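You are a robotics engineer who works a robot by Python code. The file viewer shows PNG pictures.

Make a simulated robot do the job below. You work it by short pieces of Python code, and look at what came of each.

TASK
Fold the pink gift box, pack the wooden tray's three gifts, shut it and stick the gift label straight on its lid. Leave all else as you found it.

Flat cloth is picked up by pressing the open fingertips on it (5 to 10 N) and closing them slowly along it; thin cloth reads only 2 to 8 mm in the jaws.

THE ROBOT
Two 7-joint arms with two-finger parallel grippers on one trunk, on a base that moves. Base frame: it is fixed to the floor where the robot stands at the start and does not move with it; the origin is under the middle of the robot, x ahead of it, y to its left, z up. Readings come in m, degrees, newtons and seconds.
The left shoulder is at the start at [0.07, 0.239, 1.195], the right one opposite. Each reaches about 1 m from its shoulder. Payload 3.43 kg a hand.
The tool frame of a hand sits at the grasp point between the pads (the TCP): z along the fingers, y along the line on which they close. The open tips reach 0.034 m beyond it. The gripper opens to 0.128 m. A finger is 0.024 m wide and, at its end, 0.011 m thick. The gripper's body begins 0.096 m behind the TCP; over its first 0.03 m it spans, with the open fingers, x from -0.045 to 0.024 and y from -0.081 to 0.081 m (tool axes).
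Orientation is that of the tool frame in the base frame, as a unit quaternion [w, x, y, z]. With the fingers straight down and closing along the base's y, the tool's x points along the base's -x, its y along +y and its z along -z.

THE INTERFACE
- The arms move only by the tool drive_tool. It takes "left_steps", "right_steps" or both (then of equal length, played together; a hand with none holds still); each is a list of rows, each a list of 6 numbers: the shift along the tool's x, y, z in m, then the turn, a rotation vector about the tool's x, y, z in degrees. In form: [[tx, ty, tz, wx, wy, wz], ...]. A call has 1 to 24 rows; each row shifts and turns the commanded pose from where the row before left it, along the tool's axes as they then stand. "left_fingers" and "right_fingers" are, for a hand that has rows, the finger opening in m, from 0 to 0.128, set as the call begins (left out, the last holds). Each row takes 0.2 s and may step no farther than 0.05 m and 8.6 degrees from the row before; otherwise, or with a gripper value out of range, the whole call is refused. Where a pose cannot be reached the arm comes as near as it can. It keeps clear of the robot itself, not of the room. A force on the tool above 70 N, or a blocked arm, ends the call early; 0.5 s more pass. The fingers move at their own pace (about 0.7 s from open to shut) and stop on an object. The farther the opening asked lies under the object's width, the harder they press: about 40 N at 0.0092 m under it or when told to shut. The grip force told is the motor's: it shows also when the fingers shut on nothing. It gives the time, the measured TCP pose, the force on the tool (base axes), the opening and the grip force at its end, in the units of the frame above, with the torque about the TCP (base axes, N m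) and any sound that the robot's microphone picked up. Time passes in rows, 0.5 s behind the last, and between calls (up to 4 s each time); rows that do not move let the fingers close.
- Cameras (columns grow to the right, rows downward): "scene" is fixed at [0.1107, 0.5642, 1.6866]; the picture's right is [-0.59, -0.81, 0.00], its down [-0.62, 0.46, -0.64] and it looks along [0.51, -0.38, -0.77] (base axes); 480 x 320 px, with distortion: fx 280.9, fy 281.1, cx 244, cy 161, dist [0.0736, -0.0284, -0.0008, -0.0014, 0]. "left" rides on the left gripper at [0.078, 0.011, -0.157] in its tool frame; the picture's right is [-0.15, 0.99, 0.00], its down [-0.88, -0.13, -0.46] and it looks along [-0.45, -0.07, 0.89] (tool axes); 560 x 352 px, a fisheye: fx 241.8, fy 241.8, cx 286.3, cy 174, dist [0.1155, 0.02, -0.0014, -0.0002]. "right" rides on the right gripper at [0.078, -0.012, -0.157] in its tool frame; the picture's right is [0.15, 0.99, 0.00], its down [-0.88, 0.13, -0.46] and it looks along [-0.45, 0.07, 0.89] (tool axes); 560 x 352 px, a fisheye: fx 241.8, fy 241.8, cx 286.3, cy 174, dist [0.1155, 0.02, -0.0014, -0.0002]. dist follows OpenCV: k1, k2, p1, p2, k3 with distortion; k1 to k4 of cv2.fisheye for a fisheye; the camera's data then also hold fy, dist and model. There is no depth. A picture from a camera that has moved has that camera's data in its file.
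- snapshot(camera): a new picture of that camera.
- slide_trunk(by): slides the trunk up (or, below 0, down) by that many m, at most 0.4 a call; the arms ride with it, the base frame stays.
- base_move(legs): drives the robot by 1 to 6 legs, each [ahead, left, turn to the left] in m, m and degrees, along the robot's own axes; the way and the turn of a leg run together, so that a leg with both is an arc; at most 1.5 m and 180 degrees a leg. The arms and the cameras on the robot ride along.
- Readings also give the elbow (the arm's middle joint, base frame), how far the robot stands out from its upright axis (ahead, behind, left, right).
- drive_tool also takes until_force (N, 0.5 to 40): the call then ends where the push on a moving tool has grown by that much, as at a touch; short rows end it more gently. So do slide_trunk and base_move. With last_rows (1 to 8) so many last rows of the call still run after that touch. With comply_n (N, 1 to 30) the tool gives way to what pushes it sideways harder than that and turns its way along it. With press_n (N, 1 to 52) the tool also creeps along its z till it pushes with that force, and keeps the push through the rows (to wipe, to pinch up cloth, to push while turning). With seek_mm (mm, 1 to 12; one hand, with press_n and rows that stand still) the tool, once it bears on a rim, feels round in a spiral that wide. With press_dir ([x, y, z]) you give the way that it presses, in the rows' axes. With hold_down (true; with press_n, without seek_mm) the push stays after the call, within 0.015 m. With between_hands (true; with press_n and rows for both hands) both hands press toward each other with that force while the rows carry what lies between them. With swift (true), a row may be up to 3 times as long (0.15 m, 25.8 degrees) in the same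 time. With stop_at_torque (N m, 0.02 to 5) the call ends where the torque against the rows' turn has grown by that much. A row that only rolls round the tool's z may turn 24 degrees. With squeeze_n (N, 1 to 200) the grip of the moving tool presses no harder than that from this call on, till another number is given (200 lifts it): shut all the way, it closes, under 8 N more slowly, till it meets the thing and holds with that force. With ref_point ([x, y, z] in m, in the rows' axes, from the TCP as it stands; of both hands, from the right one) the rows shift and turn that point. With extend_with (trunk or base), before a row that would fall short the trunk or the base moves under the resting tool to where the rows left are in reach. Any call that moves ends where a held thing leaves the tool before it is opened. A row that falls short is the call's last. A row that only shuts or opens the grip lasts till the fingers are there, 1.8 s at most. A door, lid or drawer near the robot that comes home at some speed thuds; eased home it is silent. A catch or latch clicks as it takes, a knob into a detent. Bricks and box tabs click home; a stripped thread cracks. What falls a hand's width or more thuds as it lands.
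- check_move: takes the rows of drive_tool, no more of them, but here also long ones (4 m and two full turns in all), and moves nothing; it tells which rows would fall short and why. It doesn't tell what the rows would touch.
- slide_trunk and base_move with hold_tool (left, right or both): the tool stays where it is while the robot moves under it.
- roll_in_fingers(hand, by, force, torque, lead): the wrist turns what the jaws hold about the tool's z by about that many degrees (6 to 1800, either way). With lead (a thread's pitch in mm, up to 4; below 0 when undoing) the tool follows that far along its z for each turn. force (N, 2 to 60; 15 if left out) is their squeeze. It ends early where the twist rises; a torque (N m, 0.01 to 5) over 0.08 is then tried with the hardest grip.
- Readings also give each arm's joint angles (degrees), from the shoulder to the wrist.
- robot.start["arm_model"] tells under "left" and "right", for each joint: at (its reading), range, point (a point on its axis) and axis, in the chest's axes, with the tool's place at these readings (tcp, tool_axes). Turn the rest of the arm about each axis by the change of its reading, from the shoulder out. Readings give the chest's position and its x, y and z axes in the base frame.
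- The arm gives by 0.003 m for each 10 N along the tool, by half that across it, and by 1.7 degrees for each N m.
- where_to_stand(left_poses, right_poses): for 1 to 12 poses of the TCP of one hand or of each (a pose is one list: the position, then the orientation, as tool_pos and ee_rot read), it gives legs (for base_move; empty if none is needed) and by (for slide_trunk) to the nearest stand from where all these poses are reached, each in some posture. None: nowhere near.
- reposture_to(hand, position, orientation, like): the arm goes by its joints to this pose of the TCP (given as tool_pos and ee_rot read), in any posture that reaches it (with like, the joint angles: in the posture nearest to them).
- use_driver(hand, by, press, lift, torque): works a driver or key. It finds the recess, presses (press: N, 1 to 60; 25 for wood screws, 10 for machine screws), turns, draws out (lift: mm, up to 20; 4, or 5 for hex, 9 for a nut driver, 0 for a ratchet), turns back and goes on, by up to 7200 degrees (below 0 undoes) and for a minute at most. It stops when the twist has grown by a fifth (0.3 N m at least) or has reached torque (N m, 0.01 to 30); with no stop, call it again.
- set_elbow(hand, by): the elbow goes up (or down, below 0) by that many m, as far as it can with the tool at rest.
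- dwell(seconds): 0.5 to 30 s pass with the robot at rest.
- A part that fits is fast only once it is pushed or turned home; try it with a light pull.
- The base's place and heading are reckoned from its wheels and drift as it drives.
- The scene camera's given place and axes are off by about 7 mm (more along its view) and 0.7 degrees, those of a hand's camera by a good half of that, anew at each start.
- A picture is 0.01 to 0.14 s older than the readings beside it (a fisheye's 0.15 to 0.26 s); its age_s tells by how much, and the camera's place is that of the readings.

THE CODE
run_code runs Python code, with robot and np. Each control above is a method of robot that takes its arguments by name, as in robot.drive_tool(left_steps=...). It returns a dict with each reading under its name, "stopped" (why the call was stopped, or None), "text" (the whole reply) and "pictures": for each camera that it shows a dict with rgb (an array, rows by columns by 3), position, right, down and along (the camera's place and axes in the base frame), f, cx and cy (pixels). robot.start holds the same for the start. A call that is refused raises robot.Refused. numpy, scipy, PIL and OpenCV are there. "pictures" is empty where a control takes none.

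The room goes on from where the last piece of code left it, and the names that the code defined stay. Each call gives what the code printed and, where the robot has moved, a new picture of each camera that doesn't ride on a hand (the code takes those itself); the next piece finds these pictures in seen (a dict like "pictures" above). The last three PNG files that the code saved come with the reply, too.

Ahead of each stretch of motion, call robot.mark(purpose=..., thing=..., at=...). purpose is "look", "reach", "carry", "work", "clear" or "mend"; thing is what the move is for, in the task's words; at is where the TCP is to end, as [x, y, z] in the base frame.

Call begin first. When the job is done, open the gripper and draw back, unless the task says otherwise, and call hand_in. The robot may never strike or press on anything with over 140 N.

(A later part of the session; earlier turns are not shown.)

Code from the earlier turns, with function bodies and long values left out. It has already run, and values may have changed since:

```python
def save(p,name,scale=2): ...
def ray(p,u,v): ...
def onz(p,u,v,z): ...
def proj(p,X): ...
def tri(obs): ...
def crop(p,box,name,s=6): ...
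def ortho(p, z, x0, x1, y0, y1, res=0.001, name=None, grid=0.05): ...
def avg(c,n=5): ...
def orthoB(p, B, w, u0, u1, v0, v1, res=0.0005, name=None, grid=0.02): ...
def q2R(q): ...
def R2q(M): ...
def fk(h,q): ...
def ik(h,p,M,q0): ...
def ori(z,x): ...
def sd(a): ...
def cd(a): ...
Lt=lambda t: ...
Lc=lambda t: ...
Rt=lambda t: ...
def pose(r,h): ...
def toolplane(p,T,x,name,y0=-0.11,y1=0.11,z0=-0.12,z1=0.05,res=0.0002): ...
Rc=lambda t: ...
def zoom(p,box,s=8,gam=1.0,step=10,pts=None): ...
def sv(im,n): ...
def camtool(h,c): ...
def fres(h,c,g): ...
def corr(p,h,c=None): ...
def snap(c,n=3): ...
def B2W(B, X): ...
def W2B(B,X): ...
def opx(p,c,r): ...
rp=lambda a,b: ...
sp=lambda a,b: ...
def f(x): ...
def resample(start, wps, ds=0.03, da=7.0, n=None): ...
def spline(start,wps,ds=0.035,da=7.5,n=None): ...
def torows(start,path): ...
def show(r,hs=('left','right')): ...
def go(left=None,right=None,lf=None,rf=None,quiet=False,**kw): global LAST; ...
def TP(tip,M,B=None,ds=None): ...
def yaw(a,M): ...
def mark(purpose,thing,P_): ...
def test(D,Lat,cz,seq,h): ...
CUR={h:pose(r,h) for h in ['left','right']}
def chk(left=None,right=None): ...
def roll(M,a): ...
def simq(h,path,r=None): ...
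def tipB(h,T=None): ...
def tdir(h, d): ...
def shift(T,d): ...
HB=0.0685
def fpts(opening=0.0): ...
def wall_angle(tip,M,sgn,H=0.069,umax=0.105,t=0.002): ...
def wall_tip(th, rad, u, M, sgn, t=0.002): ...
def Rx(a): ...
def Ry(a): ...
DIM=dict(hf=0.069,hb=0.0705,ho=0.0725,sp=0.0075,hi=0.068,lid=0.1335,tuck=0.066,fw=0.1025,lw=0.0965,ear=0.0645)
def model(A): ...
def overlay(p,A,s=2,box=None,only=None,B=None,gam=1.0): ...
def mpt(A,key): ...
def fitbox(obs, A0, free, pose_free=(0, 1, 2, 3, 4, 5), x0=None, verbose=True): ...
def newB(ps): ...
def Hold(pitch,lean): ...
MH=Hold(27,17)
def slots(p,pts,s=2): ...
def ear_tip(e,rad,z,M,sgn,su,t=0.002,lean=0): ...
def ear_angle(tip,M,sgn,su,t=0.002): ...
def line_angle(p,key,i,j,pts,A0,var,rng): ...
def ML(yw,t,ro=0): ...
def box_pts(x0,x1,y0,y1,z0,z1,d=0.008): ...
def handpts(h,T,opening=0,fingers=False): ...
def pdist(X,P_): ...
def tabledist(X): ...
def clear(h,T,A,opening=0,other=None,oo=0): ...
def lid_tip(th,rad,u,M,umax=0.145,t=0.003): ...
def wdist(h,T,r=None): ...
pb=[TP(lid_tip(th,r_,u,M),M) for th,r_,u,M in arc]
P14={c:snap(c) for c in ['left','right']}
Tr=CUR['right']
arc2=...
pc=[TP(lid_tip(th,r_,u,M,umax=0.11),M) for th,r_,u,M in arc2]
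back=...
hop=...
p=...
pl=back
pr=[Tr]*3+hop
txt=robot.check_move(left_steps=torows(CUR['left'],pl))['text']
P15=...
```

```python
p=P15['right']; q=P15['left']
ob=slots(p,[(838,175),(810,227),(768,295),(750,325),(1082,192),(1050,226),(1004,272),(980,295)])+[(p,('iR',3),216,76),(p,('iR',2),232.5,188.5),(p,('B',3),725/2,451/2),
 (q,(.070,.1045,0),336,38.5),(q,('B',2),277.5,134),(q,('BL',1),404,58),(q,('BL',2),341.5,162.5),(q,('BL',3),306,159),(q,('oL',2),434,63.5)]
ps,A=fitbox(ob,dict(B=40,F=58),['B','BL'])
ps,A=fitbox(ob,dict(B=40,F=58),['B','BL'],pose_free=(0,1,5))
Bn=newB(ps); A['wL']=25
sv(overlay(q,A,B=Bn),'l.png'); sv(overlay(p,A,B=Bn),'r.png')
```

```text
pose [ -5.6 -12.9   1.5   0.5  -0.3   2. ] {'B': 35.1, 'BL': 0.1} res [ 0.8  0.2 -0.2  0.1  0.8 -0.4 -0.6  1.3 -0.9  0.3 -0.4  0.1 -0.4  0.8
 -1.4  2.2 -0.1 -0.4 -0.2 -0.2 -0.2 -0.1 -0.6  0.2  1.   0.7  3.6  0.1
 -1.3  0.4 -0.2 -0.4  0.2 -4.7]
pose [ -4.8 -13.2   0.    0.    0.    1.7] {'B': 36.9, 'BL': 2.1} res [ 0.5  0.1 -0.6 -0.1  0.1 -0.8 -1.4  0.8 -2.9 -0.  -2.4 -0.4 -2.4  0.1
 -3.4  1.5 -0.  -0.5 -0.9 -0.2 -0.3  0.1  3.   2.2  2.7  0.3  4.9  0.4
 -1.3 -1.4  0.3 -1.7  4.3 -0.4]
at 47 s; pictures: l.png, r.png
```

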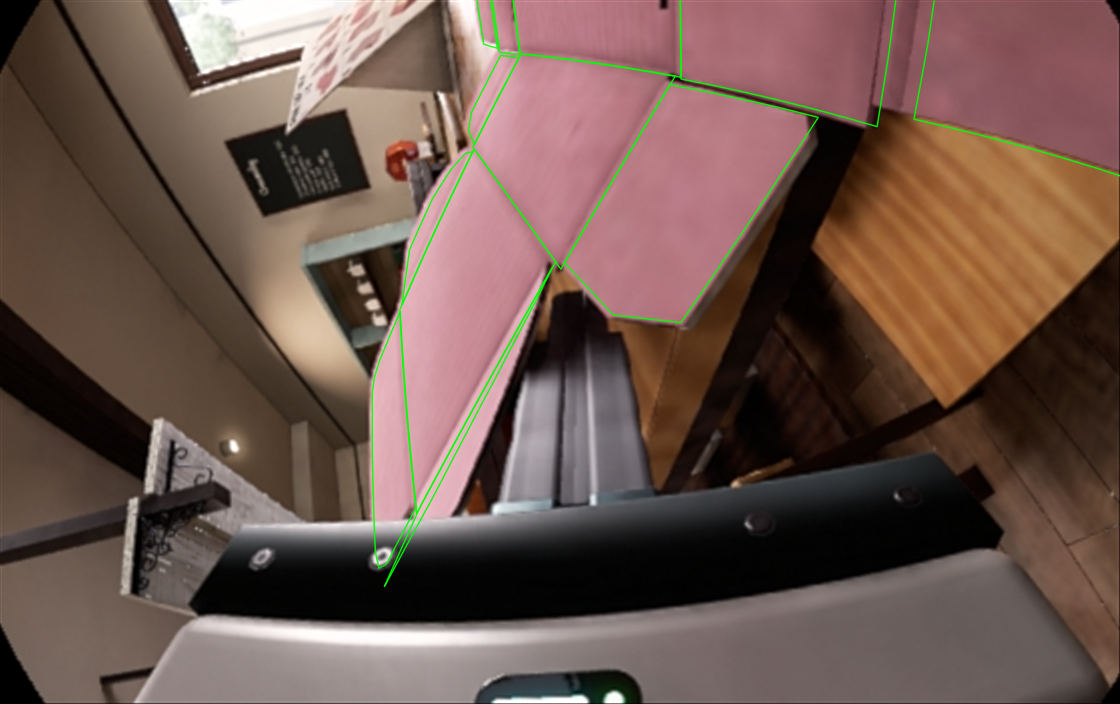

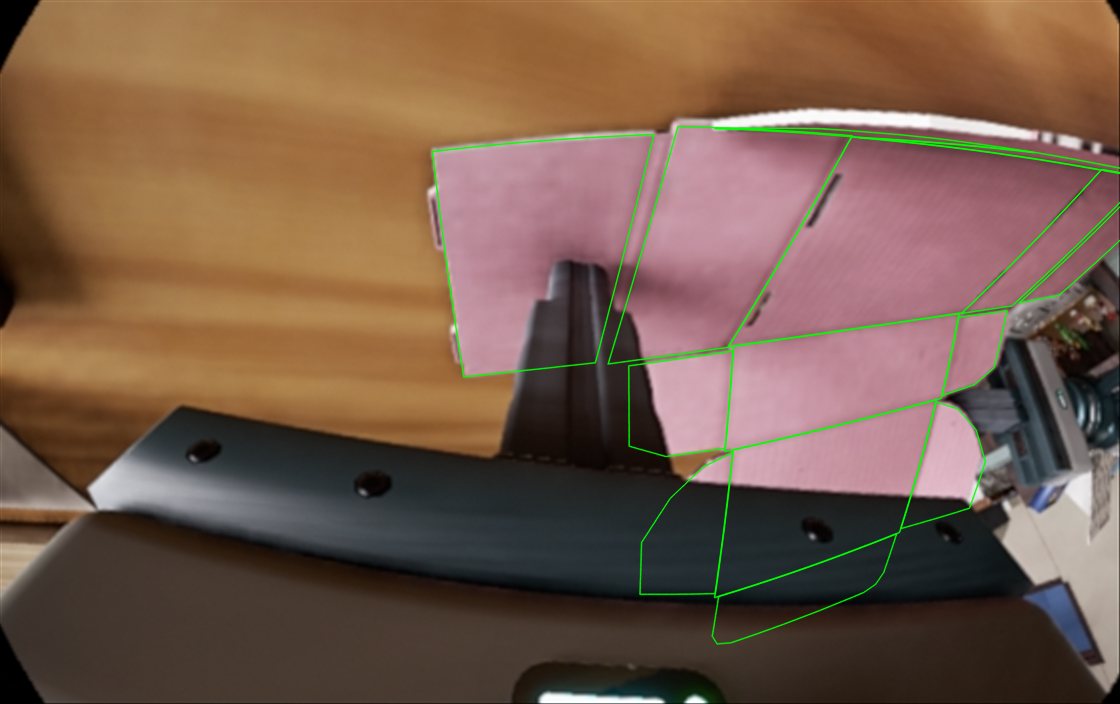

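```python
BX=newB([-5.2,-13.1,0,0,0,1.8]); print(tipB('left'),tipB('right'))
arc2=[(52,0.084,0.076,ML(7,73)),(63,0.075,0.07,ML(1,73)),(75,0.067,0.066,ML(-4,73)),(87,0.062,0.06,ML(-8,71)),(99,0.059,0.054,ML(-9,67)),(112,0.057,0.05,ML(-7,62)),(125,0.056,0.048,ML(-4,56)),(137,0.056,0.048,ML(-1,51)),(148,0.056,0.048,ML(0,47)),(157,0.056,0.048,ML(0,45)),(163,0.056,0.048,ML(0,45))]
pc=[TP(lid_tip(th,r_,u,M,umax=0.11),M) for th,r_,u,M in arc2]
for a,p in zip(arc2,pc): print(a[0],np.round(tipB('left',p),3),clear('left',p,dict(F=58,B=a[0],wL=17)),clear('right',CUR['right'],dict(F=58,B=a[0]))[:30])
rows=np.array(torows(CUR['left'],pc)); print(np.linalg.norm(rows[:,3:],axis=1).round(1))
txt=robot.check_move(left_steps=rows.tolist())['text']; print(txt)
if 'every row' in txt and np.linalg.norm(rows[:,3:],axis=1).max()<8.6:
    mark('work','back wall of the pink gift box',pc[-1])
    r=go(left=pc+[pc[-1]]*3)
    P16={c:snap(c) for c in ['left','right']}
    A=dict(F=58,B=163,wL=17)
    sv(overlay(P16['left'],A),'l.png'); sv(overlay(P16['right'],A),'r.png')
```

```text
[0.16215799 0.08004599 0.03010185] [-0.00259246 -0.20618296  0.00524385]
52 [0.143 0.076 0.048] body: wL 27 iL 37 BL 41 | fing: wL 2 lid 6 BL 14 |  body: FR 77 table 86 F 94 | fi
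63 [0.127 0.07  0.054] body: wL 17 BL 39 iL 41 | fing: wL 6 lid 7 B 14 |  body: FR 77 table 86 F 94 | fi
75 [0.105 0.066 0.06 ] body: wL 14 iL 37 BL 38 | fing: lid 4 wL 4 B 6 |  body: FR 77 table 86 F 94 | fi
87 [0.088 0.06  0.061] body: wL 18 BL 35 iL 38 | fing: lid 3 B 3 wL 7 |  body: FR 77 table 86 F 94 | fi
99 [0.075 0.054 0.061] body: BL 33 wL 38 iL 44 | fing: B 3 lid 4 BL 11 |  body: wR 66 FR 77 table 86 | f
112 [0.063 0.05  0.059] body: BL 34 wL 49 iL 54 | fing: B 2 lid 9 BL 14 |  body: wR 29 FR 77 lid 81 | fin
125 [0.051 0.048 0.056] body: BL 39 wL 49 iL 67 | fing: B 3 lid 10 wL 17 |  body: wR 14 lid 74 FR 77 | fin
137 [0.039 0.048 0.051] body: BL 48 wL 59 iL 75 | fing: B 3 lid 10 wL 20 |  body: wR 16 lid 67 tuck 71 | f
148 [0.03  0.048 0.043] body: BL 56 wL 69 iL 77 | fing: B 3 lid 8 wL 25 |  body: wR 32 lid 72 tuck 75 | f
157 [0.023 0.048 0.036] body: BL 60 iL 75 wL 75 | fing: B 2 lid 7 base 27 |  body: wR 57 FR 77 table 86 | f
163 [0.019 0.048 0.03 ] body: BL 59 iL 69 oL 70 | fing: B 2 lid 6 base 21 |  body: wR 75 FR 77 table 86 | f
[4.3 6.  5.  4.5 4.1 5.4 6.7 5.8 4.1 2.  0. ]
every row is in reach
t 50.2 stopped: None
left tip(v,u,w) [22.6 48.9 38.8] z [ 0.01 -0.72 -0.7 ] F [ 9.4  0.6 15.8] M [-0.3  -0.14  0.13] w 0.0 19.0 q [ 49.  27. -47.  89.  88. -78.  38.] err [3.2 1.2 8.7] 0.9
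  | left_mean force: [9.21, 5.14, 16.57]
  | right_mean force: [-3.28, -3.17, 37.57]
  | right_still pressing with: 38
  | left joints allow a turn about the tool's z of: [210.0, -130.0]
at 52 s; pictures: scene, l.png, r.png
```

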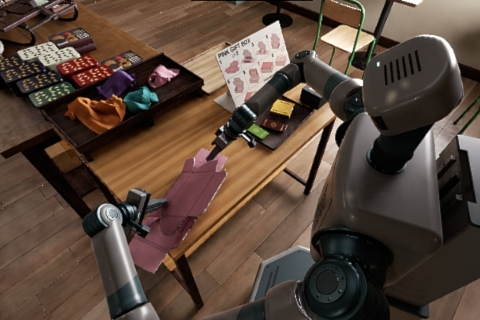

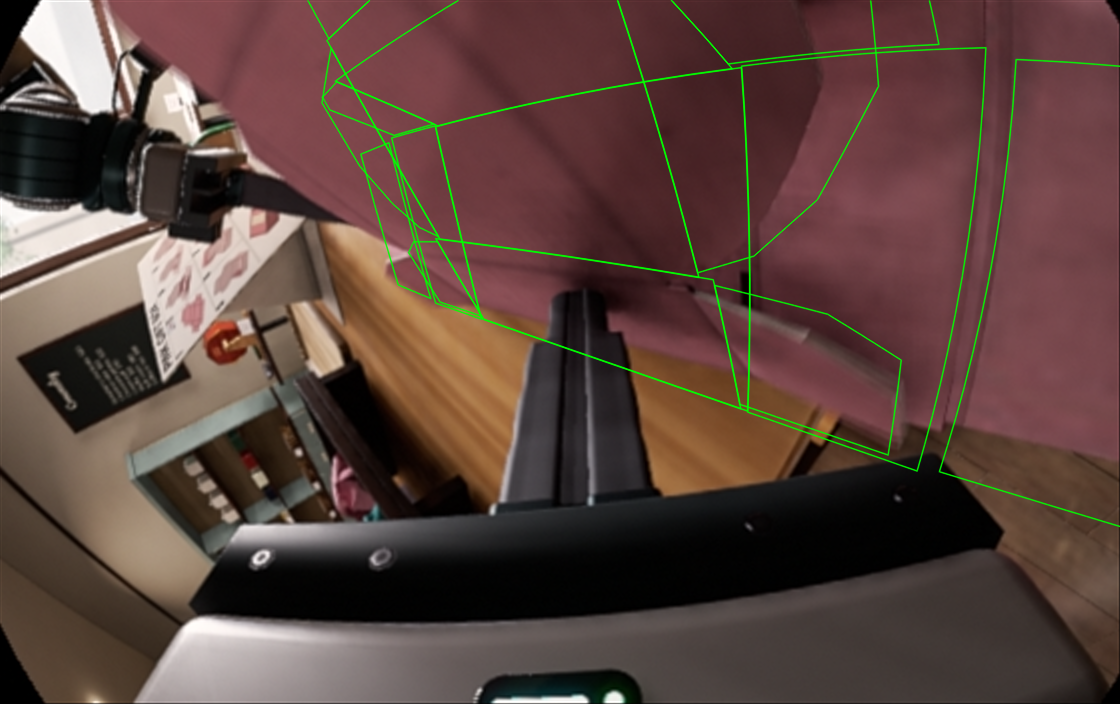

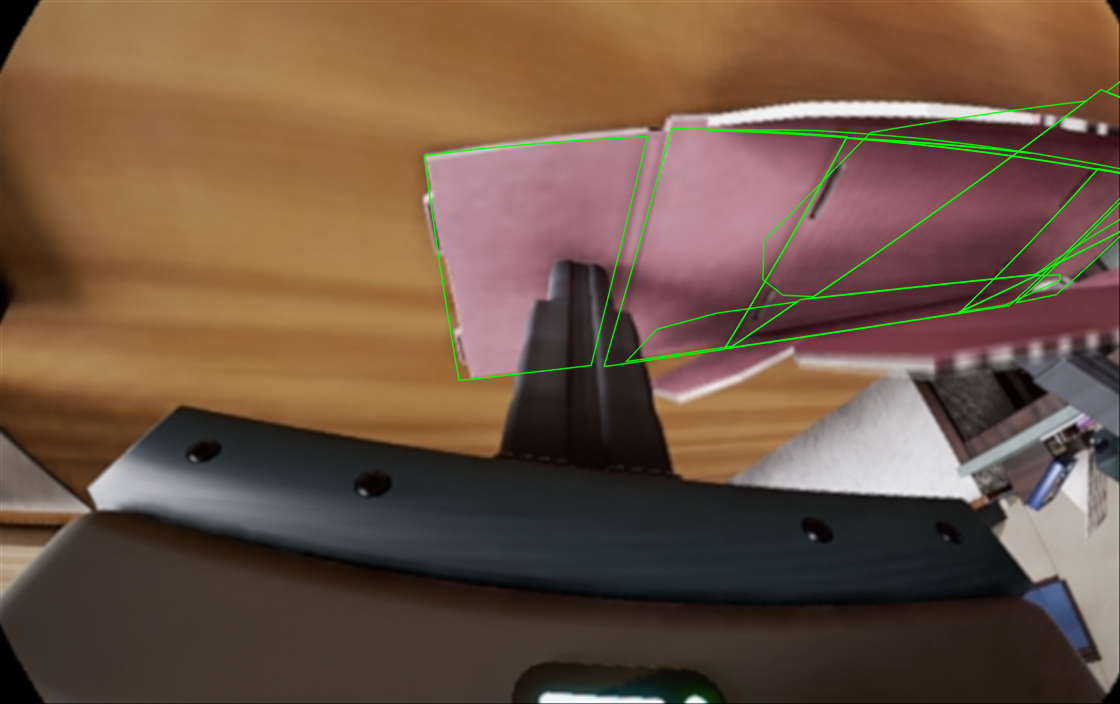

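```python
p=P16['right']; q=P16['left']
ob=slots(p,[(841,168),(813,218),(773,288),(755,319),None,None,None,None])+[(p,('iR',3),214,78),(p,('iR',2),235,189),(p,('lid',3),795/2,351/2),(p,('wR',4),680/2,398/2),(p,('wR',3),655/2,390/2),
 (q,(.0505,.101,0),745/2,305/2),(q,(.0225,.101,0),743/2,271/2) ,(q,('B',2),692/2,288/2),(q,('oL',2),922/2,433/2),(q,('BL',1),900/2,440/2)]
ob=[o for i,o in enumerate(ob) if i!=10]
ps,A=fitbox(ob,dict(B=140,F=58),['B','lid','wR'],pose_free=(0,1,5))
A['wL']=17;Bn=newB(ps)
sv(overlay(q,A,B=Bn),'l.png'); sv(overlay(p,A,B=Bn),'r.png')
```

```text
pose [-7.   1.6  0.   0.   0.   1.8] {'B': 148.5, 'lid': -7.0, 'wR': -2.5} res [ -1.2   0.3  -1.6   1.8  -1.    0.8  -2.    2.2  -2.4   0.9  -1.9   1.
 199.2  -0.2 130.4   0.7  70.7  -8.4  -0.2  24.2  -0.5  -0.3   6.3   7.
   1.4  -3.5]
at 52 s; pictures: l.png, r.png
```

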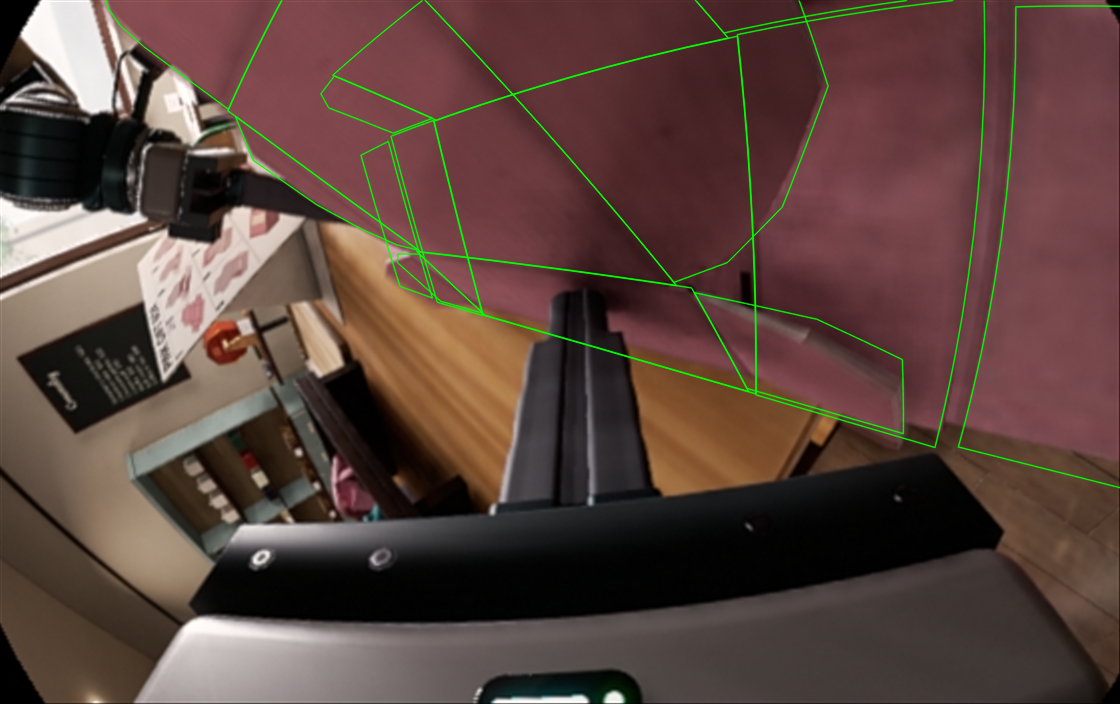

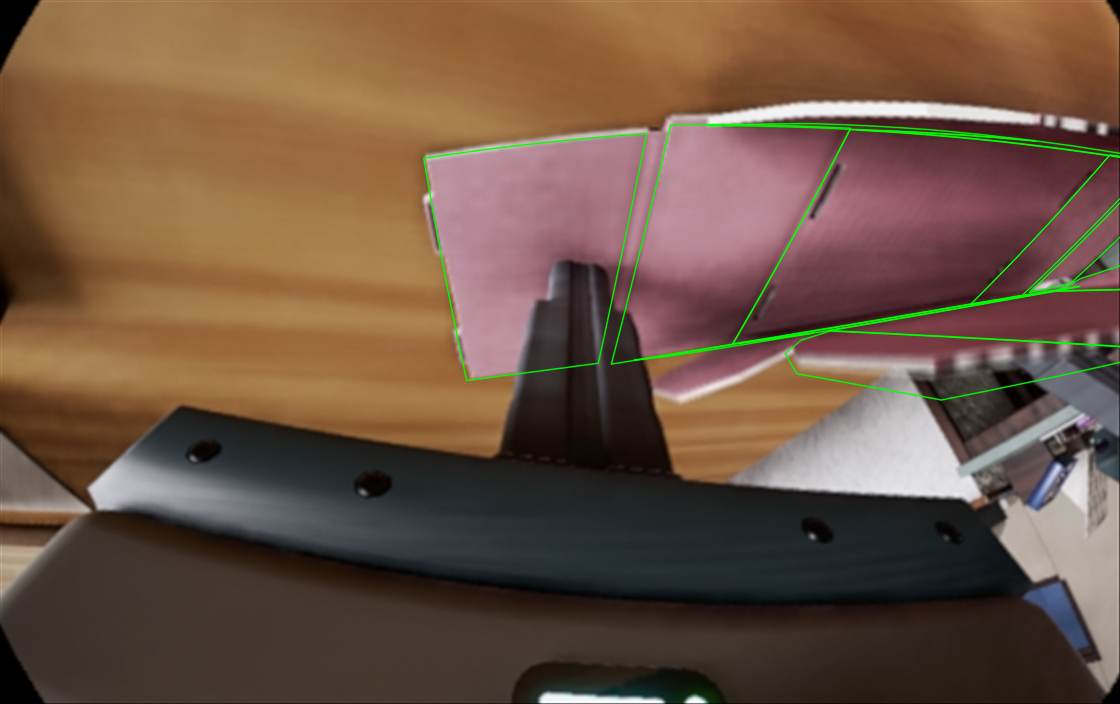

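```python
BX=newB([-7,1,0,0,0,1.8])
def ear_tip(e,rad,h,M,sgn,su,thw,t=0.003):
    d=np.array([sgn*cd(thw),0,sd(thw)]); nw=np.array([-sgn*sd(thw),0,cd(thw)]); uu=np.array([0,su,0.])
    de=uu*cd(e)+nw*sd(e); n=-uu*sd(e)+nw*cd(e)
    C=np.array([[x,y,0] for x in (-.011,.011) for y in (-.010,.010)])@M.T
    wgt=np.exp((C@n-np.max(C@n))/0.003); c=(C*wgt[:,None]).sum(0)/wgt.sum()
    return np.array([sgn*HB,su*DIM['fw'],0])+d*(h-0.6*(c@d))+de*(rad-0.6*(c@de))-n*(np.max(C@n)+t)
arc3=[(140,0.056,0.05,ML(0,47)),(122,0.056,0.055,ML(-2,51)),(102,0.056,0.066,ML(-5,56)),(80,0.054,0.088,ML(-6,61))]
pd_=[TP(lid_tip(th,r_,u,M,umax=0.11),M) for th,r_,u,M in arc3]
pd_+=[TP([0.113,0.12,0.036],ML(-6,61)),TP([0.118,0.148,0.024],ML(-6,60))]
print(np.round(tipB('left'),3))
for p in pd_: print(np.round(tipB('left',p),3),clear('left',p,dict(F=58,B=62,wL=17)))
mark('reach','back left ear of the pink gift box',pd_[-1])
r=go(left=pd_); show(r,['right'])
P17={c:snap(c) for c in ['left','right']}
A=dict(F=58,B=65,wL=17)
sv(overlay(P17['left'],A),'l.png'); sv(overlay(P17['right'],A),'r.png')
```

```text
[0.027 0.046 0.03 ]
[0.036 0.05  0.049] body: wL 31 BL 47 lid 69 | fing: B 36 base 40 table 43 | 
[0.054 0.055 0.057] body: wL 14 BL 48 lid 60 | fing: B 24 wL 33 BL 34 | 
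[0.073 0.066 0.058] body: wL 3 BL 51 lid 52 | fing: B 8 wL 10 lid 14 | 
[0.095 0.088 0.05 ] body: wL 12 iL 53 BL 63 | fing: BL 0 B 0 wL 2 | 
[0.113 0.12  0.036] body: wL 40 iL 56 BL 85 | fing: BL 3 B 15 wL 22 | 
[0.118 0.148 0.024] body: wL 67 iL 69 BL 104 | fing: BL 13 table 39 oL 40 | 
t 54.8 stopped: None
left tip(v,u,w) [117.4 148.7  22.4] z [-0.1  -0.86 -0.5 ] F [ 0.1 -0.5 -1.1] M [-0.01  0.    0.03] w 0.0 19.1 q [ 57.  20. -40.  43. 102. -92.  -2.] err [-0.2  0.6 -1.6] 0.6
  | right_still pressing with: 38
  | left joints allow a turn about the tool's z of: [170.0, -170.0]
t 54.8 stopped: None
right tip(v,u,w) [  -1.  -205.1    3.7] z [ 0.47  0.23 -0.85] F [-4.8 -2.6 37. ] M [ 0.16 -0.06  0.01] w 0.0 31.1 q [  64.   59.  -86.  128. -139.   64.  -90.] err [ 1.2  2.  -1.5] 0.3
  | right_still pressing with: 38
  | left joints allow a turn about the tool's z of: [170.0, -170.0]
at 55 s; pictures: scene, l.png, r.png
```

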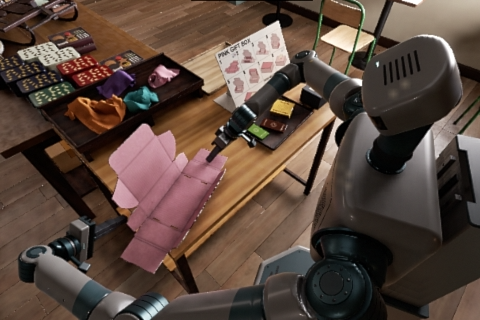

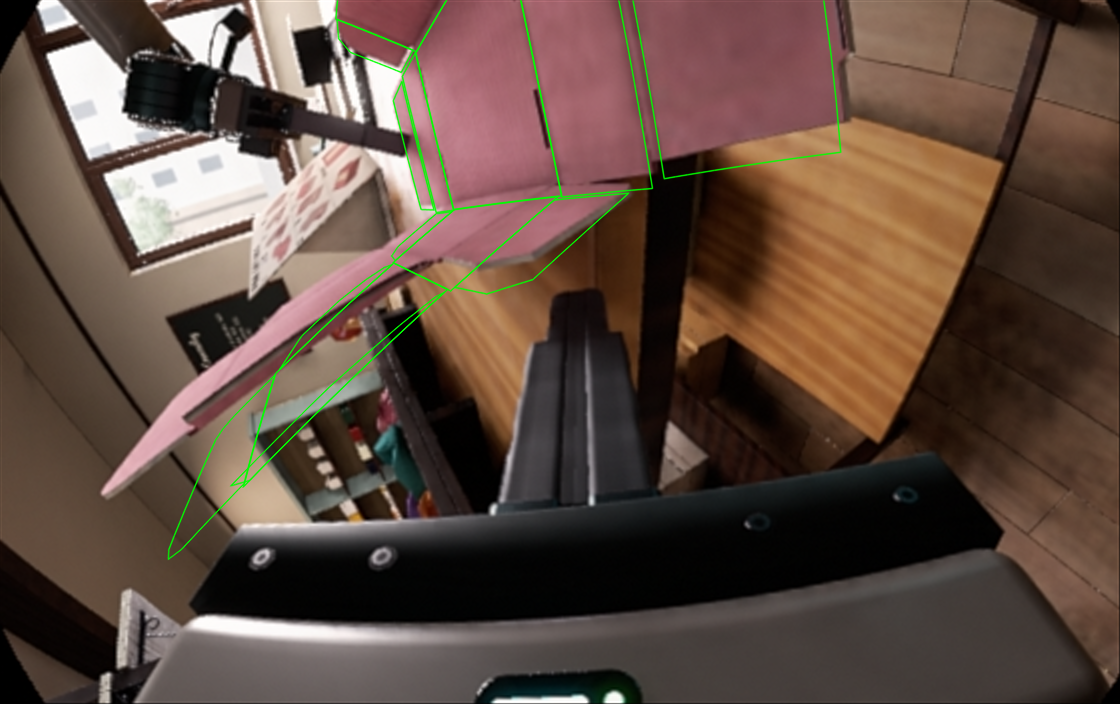

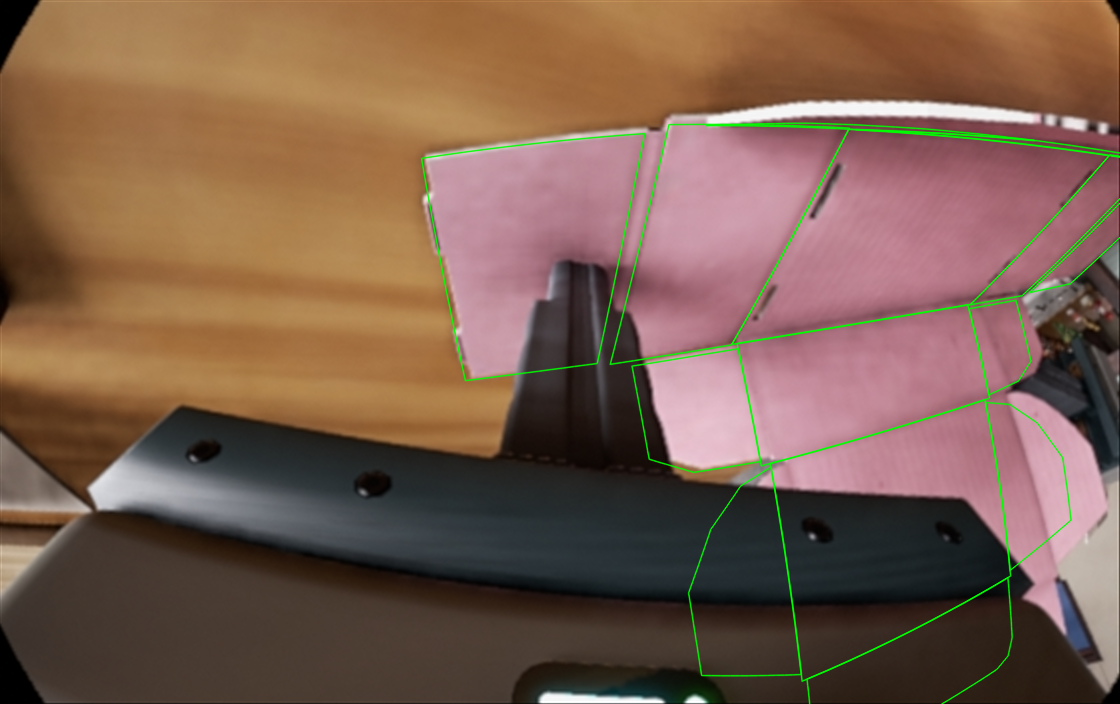

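```python
p=P17['right']; q=P17['left']
ob=slots(p,[(840,166),(813,217),(774,287),(755,319),(1093,172),(1062,207),(1010,262),(986,286)])+[(p,('iR',3),213.5,78),(p,('iR',2),235,189.5),(p,('B',3),773/2,462/2),(p,('lid',2),1057/2,577/2),(p,('wL',4),1106/2,510/2),
 (q,(.0505,.101,0),550/2,148/2),(q,(.0225,.101,0),536/2,90/2),(q,('oL',2),650/2,179/2),(q,('iL',2),838/2,122/2),(q,('wL',4),187/2,415/2),(q,('BL',2),530/2,256/2),(q,('BL',1),630/2,187/2),(q,('B',2),440/2,261/2)]
ps,A=fitbox(ob,dict(B=75,F=58,wL=17),['B','lid','wL','BL'])
ps,A=fitbox(ob,dict(B=75,F=58,wL=17),['B','lid','wL','BL'],pose_free=(0,1,5))
Bn=newB(ps)
sv(overlay(q,A,B=Bn),'l.png'); sv(overlay(p,A,B=Bn),'r.png')
```

```text
pose [-4.5 -0.3  0.6 -0.2  1.2  0.5] {'B': 73.5, 'lid': 3.0, 'wL': 12.6, 'BL': -4.0} res [ 1.5 -1.  -0.   0.2 -0.5 -0.7 -1.1  0.2 -0.8  0.5 -1.2  0.3  1.3 -2.7
 -0.  -1.5 -4.9  0.3 -2.5 -0.6 -0.2 -0.2  0.1 -0.   0.3  0.5 -0.8  0.3
 -0.4  0.8  1.5 -4.3  2.2  0.2 -4.5  1.5 -0.7  0.4  1.5 -0.4 -0.9  1.1]
pose [-3.8  0.8  0.   0.   0.   0.7] {'B': 71.7, 'lid': 3.6, 'wL': 13.1, 'BL': -3.4} res [ 0.4 -1.4 -0.4  0.1 -0.1 -0.4 -0.5  0.7 -1.5  0.1 -1.5  0.2  1.6 -2.4
  0.6 -0.9 -3.1 -0.2 -1.1 -0.1  0.1  0.5  0.1  0.6  0.8  1.2 -0.9  0.7
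 -0.1  0.9  1.  -3.8  2.8 -0.1 -6.4  3.1 -1.7  1.2  0.8 -0.7 -1.3  2.6]
at 55 s; pictures: l.png, r.png
```

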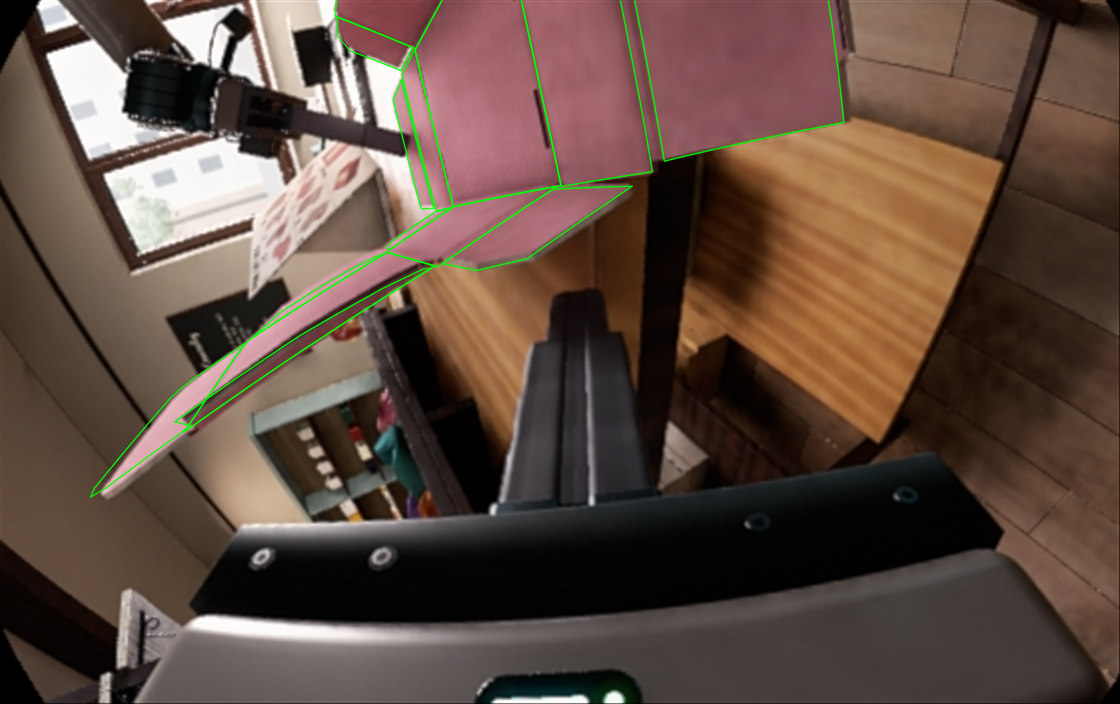

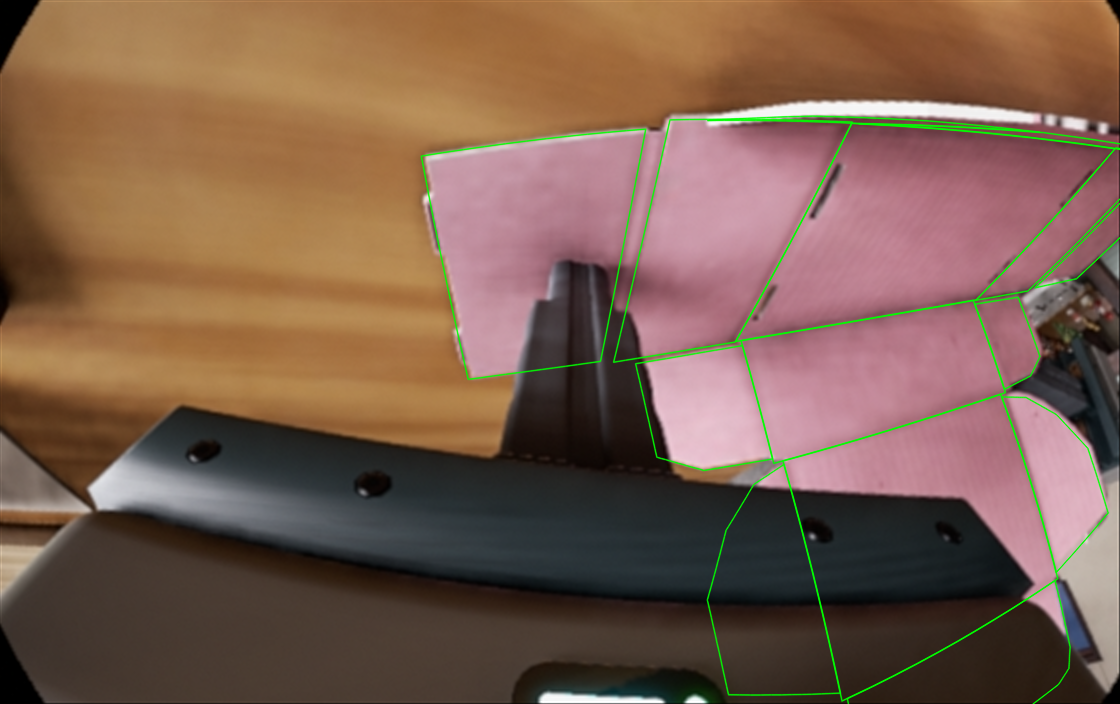

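```python
BX=newB([-4.2,0.3,0,0,0,0.6])
arc=[(0,76,ML(-6,60)),(14,84,ML(-6,59)),(30,86,ML(-5,58)),(47,84,ML(-3,57)),(64,80,ML(0,56)),(81,76,ML(4,55)),(98,73,ML(8,54)),(113,70,ML(11,53)),(125,68,ML(13,52)),(134,67,ML(14,52))]
pe=[TP(ear_tip(e,0.048,0.029,M,1,1,tw),M) for e,tw,M in arc]
print(np.round(tipB('left'),3))
for a,p in zip(arc,pe): print(a[0],np.round(tipB('left',p),3),clear('left',p,dict(F=58,B=a[1],BL=a[0],wL=13,lid=3)))
chk(pe)
```

```text
[0.124 0.146 0.024]
0 [0.091 0.152 0.022] body: iL 57 wL 71 BL 103 | fing: BL 1 oL 16 iL 29 | 
14 [0.075 0.153 0.026] body: iL 57 wL 70 BL 106 | fing: BL 1 oL 16 iL 27 | 
30 [0.061 0.15  0.026] body: iL 56 wL 64 BL 109 | fing: BL 1 oL 16 table 26 | 
47 [0.049 0.144 0.027] body: iL 52 wL 55 BL 112 | fing: BL 1 oL 18 table 22 | 
64 [0.04  0.134 0.031] body: wL 43 iL 50 lid 103 | fing: BL 2 oL 21 table 24 | 
81 [0.035 0.12  0.035] body: wL 34 iL 50 lid 95 | fing: BL 2 oL 25 table 28 | 
98 [0.03  0.105 0.037] body: wL 37 iL 53 oL 88 | fing: BL 2 oL 28 base 28 | 
113 [0.03  0.092 0.039] body: wL 46 iL 57 oL 79 | fing: BL 2 base 30 oL 30 | 
125 [0.033 0.082 0.039] body: wL 48 iL 60 oL 74 | fing: BL 2 base 30 table 33 | 
134 [0.037 0.075 0.038] body: wL 47 iL 60 oL 69 | fing: BL 2 base 29 B 31 | 
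every row is in reach
at 55 s; pictures: scene
```

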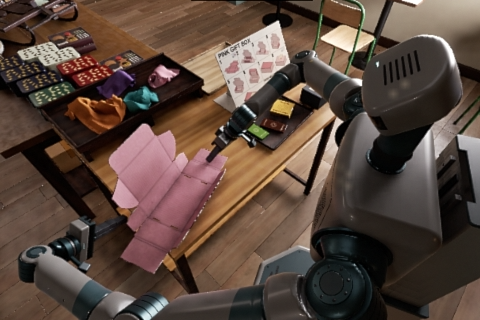

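```python
pe=[TP([0.106,0.150,0.022],ML(-6,60))]+pe
mark('work','back left ear of the pink gift box',pe[-1])
r=go(left=pe+[pe[-1]]*2)
P18={c:snap(c) for c in ['left','right']}
A=dict(F=58,B=68,BL=133,wL=13,lid=3)
sv(overlay(P18['left'],A),'l.png'); sv(overlay(P18['right'],A),'r.png')
```

```text
t 57.4 stopped: None
left tip(v,u,w) [36.6 76.1 37.8] z [ 0.19 -0.76 -0.62] F [-0.2  1.   0.4] M [-0.01 -0.    0.05] w 0.0 19.3 q [ 40.  33. -42.  99.  83. -67.  50.] err [-0.3  0.6 -0.4] 0.5
  | left_mean force: [-0.33, 1.07, -0.29]
  | right_mean force: [-2.71, -4.02, 37.02]
  | right_still pressing with: 38
  | left joints allow a turn about the tool's z of: [220.0, -120.0]
at 57 s; pictures: scene, l.png, r.png
```

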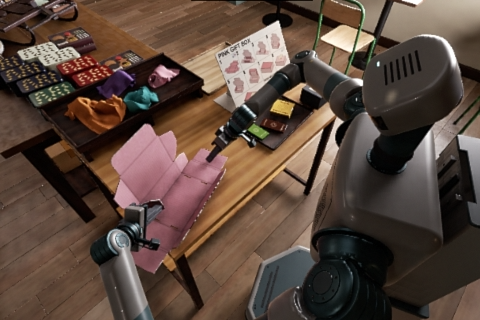

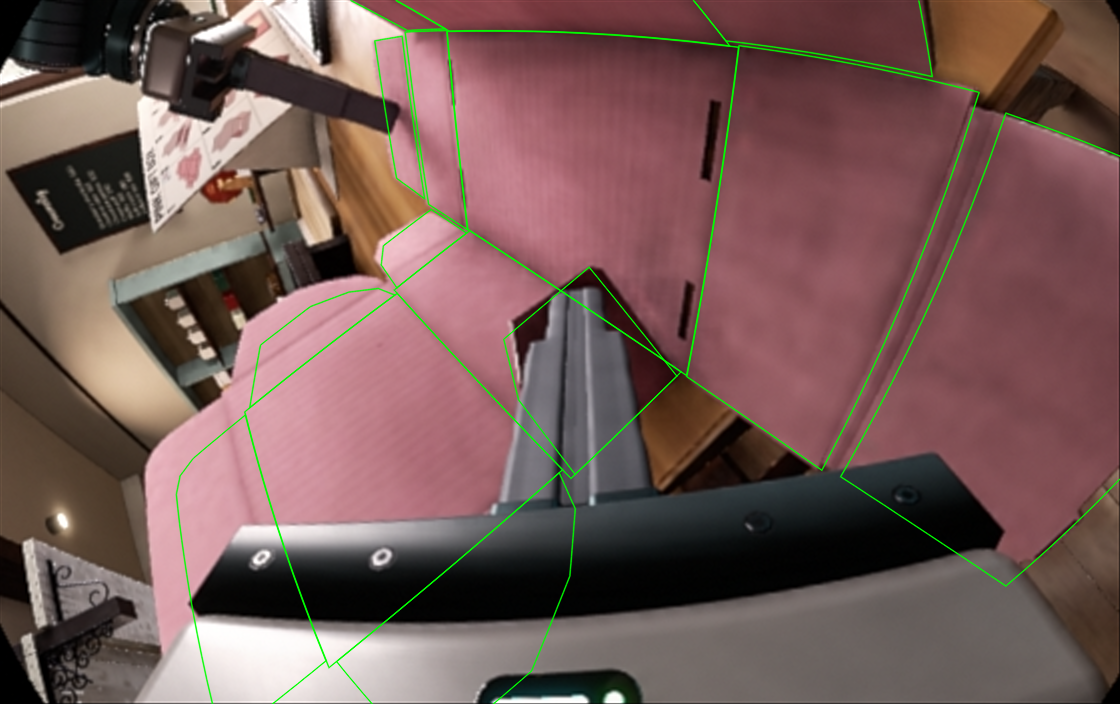

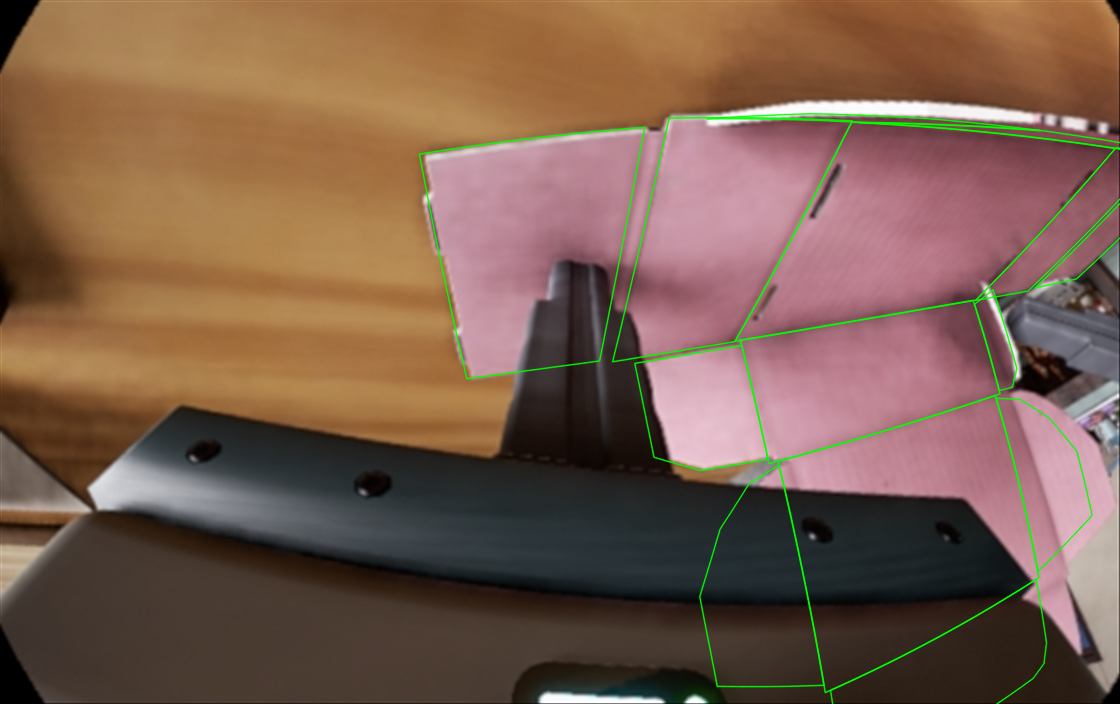

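```python
MF3=ML(36,55)
pf=spline(CUR['left'],[TP([0.008,0.10,0.066],ML(18,53)),TP([-0.07,0.105,0.09],ML(27,55)),TP([-0.128,0.085,0.076],ML(33,57)),TP([-0.135,0.06,0.04],MF3)],ds=0.035)
ths=[62,76,90,103,115,126,134]
pg=[TP(wall_tip(th,0.055,0.048,ML(36,55-8*max(0,th-90)/44),-1,t=0.003),ML(36,55-8*max(0,th-90)/44)) for th in ths]
A=dict(F=58,B=72,BL=68,wL=13,lid=3)
for p in pf: print(np.round(tipB('left',p),3),clear('left',p,A),round(wdist('left',p),3))
for th,p in zip(ths,pg): print(th,np.round(tipB('left',p),3),clear('left',p,dict(A,F=th)),clear('right',CUR['right'],dict(A,F=th)))
chk(pf+pg)
```

```text
[0.017 0.094 0.06 ] body: wL 66 iL 79 FL 85 | fing: BL 7 base 51 oL 51 |  0.525
[-0.009  0.106  0.075] body: FL 85 iL 92 wL 102 | fing: BL 27 oL 65 base 65 |  0.486
[-0.043  0.108  0.086] body: FL 92 iL 102 table 118 | fing: FL 51 F 51 BL 62 |  0.439
[-0.076  0.104  0.09 ] body: FL 102 iL 111 table 126 | fing: F 27 FL 27 oL 80 |  0.395
[-0.112  0.096  0.084] body: FL 107 iL 127 table 128 | fing: F 17 FL 17 table 77 |  0.354
[-0.131  0.08   0.071] body: FL 104 table 125 F 133 | fing: F 19 FL 22 table 64 |  0.333
[-0.135  0.06   0.04 ] body: FL 86 F 105 table 111 | fing: F 19 table 33 FL 37 |  0.337
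62 [-0.111  0.048  0.04 ] body: FL 65 F 86 table 89 | fing: F 2 FL 29 table 33 |  body: FR 74 table 86 F 91 | fing: table 0 iR 0 oR 16 | 
76 [-0.099  0.048  0.049] body: FL 69 table 87 F 90 | fing: F 2 FL 32 table 42 |  body: FR 66 F 84 table 86 | fing: table 0 iR 0 oR 16 | 
90 [-0.085  0.048  0.055] body: FL 71 table 84 F 93 | fing: F 2 FL 33 base 47 |  body: FR 64 F 82 table 86 | fing: table 0 iR 0 oR 16 | 
103 [-0.07   0.048  0.057] body: FL 72 table 85 oL 94 | fing: F 2 FL 33 base 48 |  body: FR 70 table 86 F 87 | fing: table 0 iR 0 oR 16 | 
115 [-0.056  0.048  0.055] body: FL 72 table 85 oL 90 | fing: F 3 FL 33 base 46 |  body: FR 79 table 86 F 95 | fing: table 0 iR 0 oR 16 | 
126 [-0.046  0.048  0.052] body: FL 74 table 85 iL 87 | fing: F 2 FL 34 base 43 |  body: table 86 FR 89 iR 96 | fing: table 0 iR 0 oR 16 | 
134 [-0.039  0.048  0.048] body: FL 76 iL 85 table 85 | fing: F 3 FL 34 base 40 |  body: table 86 FR 96 iR 96 | fing: table 0 iR 0 oR 16 | 
every row is in reach
at 57 s; pictures: scene
```

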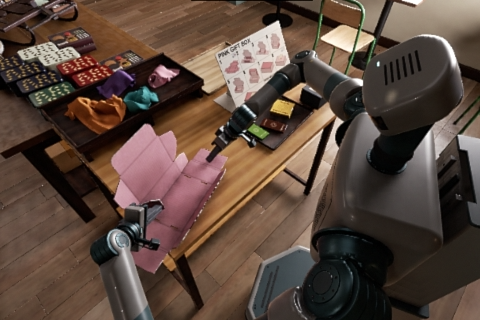

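```python
mark('reach','front wall of the pink gift box',pf[-1])
r=go(left=pf,quiet=True)
mark('work','front wall of the pink gift box',pg[-1])
r=go(left=pg+[pg[-1]]*2)
P19={c:snap(c) for c in ['left','right']}
A=dict(F=134,B=72,BL=68,wL=13,lid=3)
sv(overlay(P19['left'],A),'l.png'); sv(overlay(P19['right'],A),'r.png')
```

```text
t 61.3 stopped: None
left tip(v,u,w) [-38.9  48.6  47.7] z [ 0.42 -0.59 -0.69] F [-3.8 -1.1 -0.1] M [-0.04  0.09 -0.04] w 0.0 19.6 q [ 31.  31. -41. 126.  49. -74.  94.] err [ 0.7  0.5 -0.2] 0.7
  | left_mean force: [-2.74, -2.31, 0.4]
  | right_mean force: [-2.03, -2.11, 36.92]
  | right_still pressing with: 38
  | left joints allow a turn about the tool's z of: [360.0, -110.0]
at 61 s; pictures: scene, l.png, r.png
```

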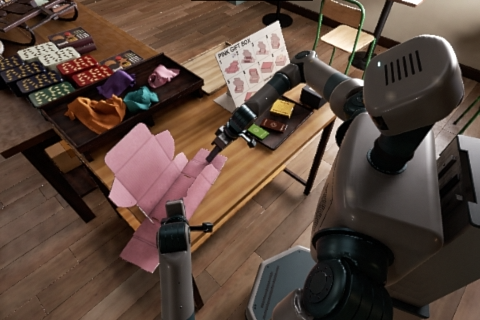

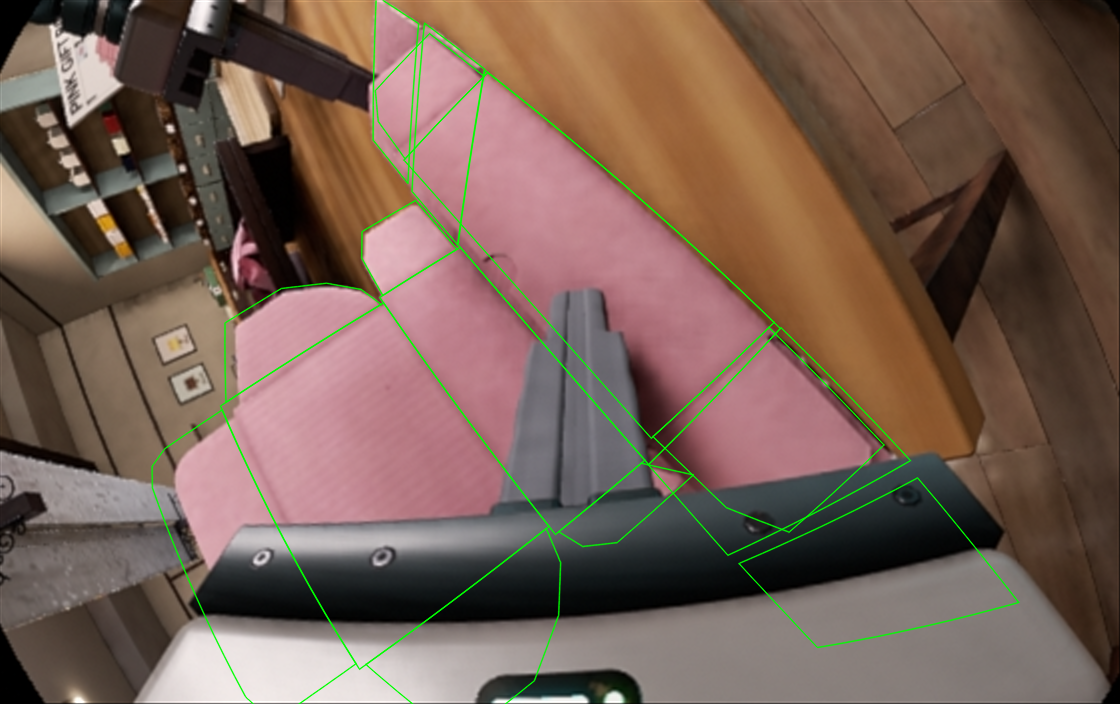

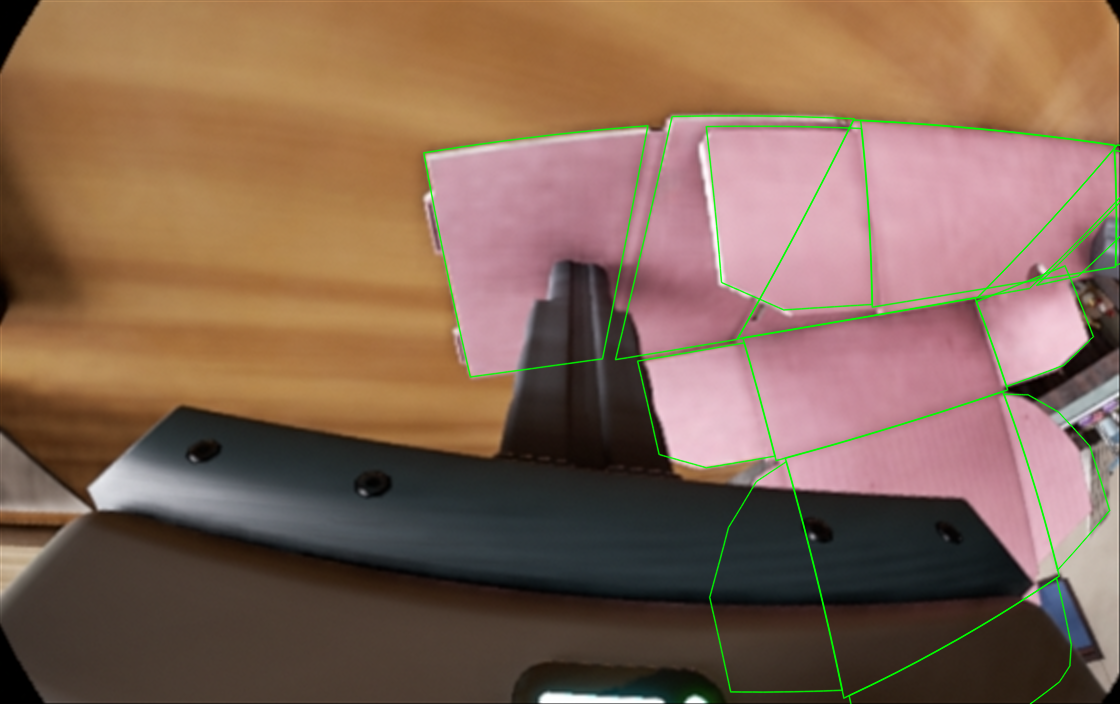

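```python
ph=[TP(wall_tip(th,0.053,u,M,-1,t=0.003),M) for th,u,M in [(120,0.052,ML(34,50)),(102,0.062,ML(32,54)),(82,0.082,ML(29,57))]]+[TP([-0.112,0.115,0.036],ML(26,58)),TP([-0.108,0.145,0.024],ML(22,58))]
arc=[(0,74,ML(20,58)),(14,84,ML(18,58)),(30,86,ML(16,57)),(47,84,ML(14,56)),(64,80,ML(12,55)),(81,76,ML(10,54)),(98,73,ML(8,53)),(113,71,ML(6,52)),(126,69,ML(5,51)),(136,68,ML(4,50))]
pi_=[TP(ear_tip(e,0.048,0.029,M,-1,1,tw),M) for e,tw,M in arc]
A=dict(F=72,B=70,BL=68,wL=13,lid=3)
for p in ph: print(np.round(tipB('left',p),3),clear('left',p,A))
for a,p in zip(arc,pi_): print(a[0],np.round(tipB('left',p),3),clear('left',p,dict(A,F=a[1],FL=a[0])))
txt=robot.check_move(left_steps=torows(CUR['left'],ph+pi_))['text']; print(txt)
if 'every row' in txt:
    mark('work','front left ear of the pink gift box',pi_[-1])
    r=go(left=ph+pi_+[pi_[-1]]*2)
    P20={c:snap(c) for c in ['left','right']}
    A.update(F=70,FL=134)
    sv(overlay(P20['left'],A),'l.png'); sv(overlay(P20['right'],A),'r.png')
```

```text
[-0.053  0.052  0.052] body: FL 44 F 73 table 83 | fing: F 2 FL 13 base 43 | 
[-0.072  0.062  0.055] body: FL 54 table 80 iL 85 | fing: F 0 FL 4 base 45 | 
[-0.093  0.082  0.05 ] body: FL 71 table 84 iL 85 | fing: F 0 FL 2 table 43 | 
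[-0.112  0.115  0.036] body: iL 86 FL 92 table 103 | fing: FL 14 F 19 table 29 | 
[-0.108  0.145  0.024] body: iL 80 FL 106 table 116 | fing: FL 14 table 17 oL 33 | 
0 [-0.092  0.151  0.021] body: iL 69 FL 103 table 113 | fing: FL 1 table 14 oL 18 | 
14 [-0.075  0.152  0.025] body: iL 63 FL 107 table 111 | fing: FL 1 oL 15 table 18 | 
30 [-0.061  0.149  0.026] body: iL 59 table 107 FL 111 | fing: FL 1 oL 16 table 19 | 
47 [-0.049  0.142  0.027] body: iL 53 table 102 oL 112 | fing: FL 1 oL 18 table 21 | 
64 [-0.039  0.132  0.031] body: iL 51 table 97 oL 105 | fing: FL 2 oL 21 table 24 | 
81 [-0.03   0.119  0.035] body: iL 52 table 92 oL 97 | fing: FL 2 oL 25 table 28 | 
98 [-0.026  0.107  0.037] body: iL 56 table 89 oL 91 | fing: FL 2 oL 28 base 29 | 
113 [-0.028  0.094  0.038] body: iL 60 table 85 oL 85 | fing: FL 2 base 29 oL 30 | 
126 [-0.032  0.084  0.039] body: iL 63 oL 80 table 81 | fing: FL 2 base 30 F 32 | 
136 [-0.037  0.076  0.039] body: iL 65 oL 78 table 78 | fing: FL 2 F 28 base 30 | 
every row is in reach
t 65.6 stopped: None
left tip(v,u,w) [-36.7  76.1  37. ] z [ 0.05 -0.76 -0.65] F [-0.4  0.7 -0.1] M [ 0.02 -0.02 -0.02] w 0.0 19.3 q [ 40.  38. -46. 106.  89. -68.  46.] err [ 0.6  0.1 -1.5] 0.4
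  | left_mean force: [-0.61, 0.6, 0.28]
  | right_mean force: [-1.85, -3.08, 36.74]
  | right_still pressing with: 38
  | left joints allow a turn about the tool's z of: [210.0, -120.0]
at 66 s; pictures: scene, l.png, r.png
```

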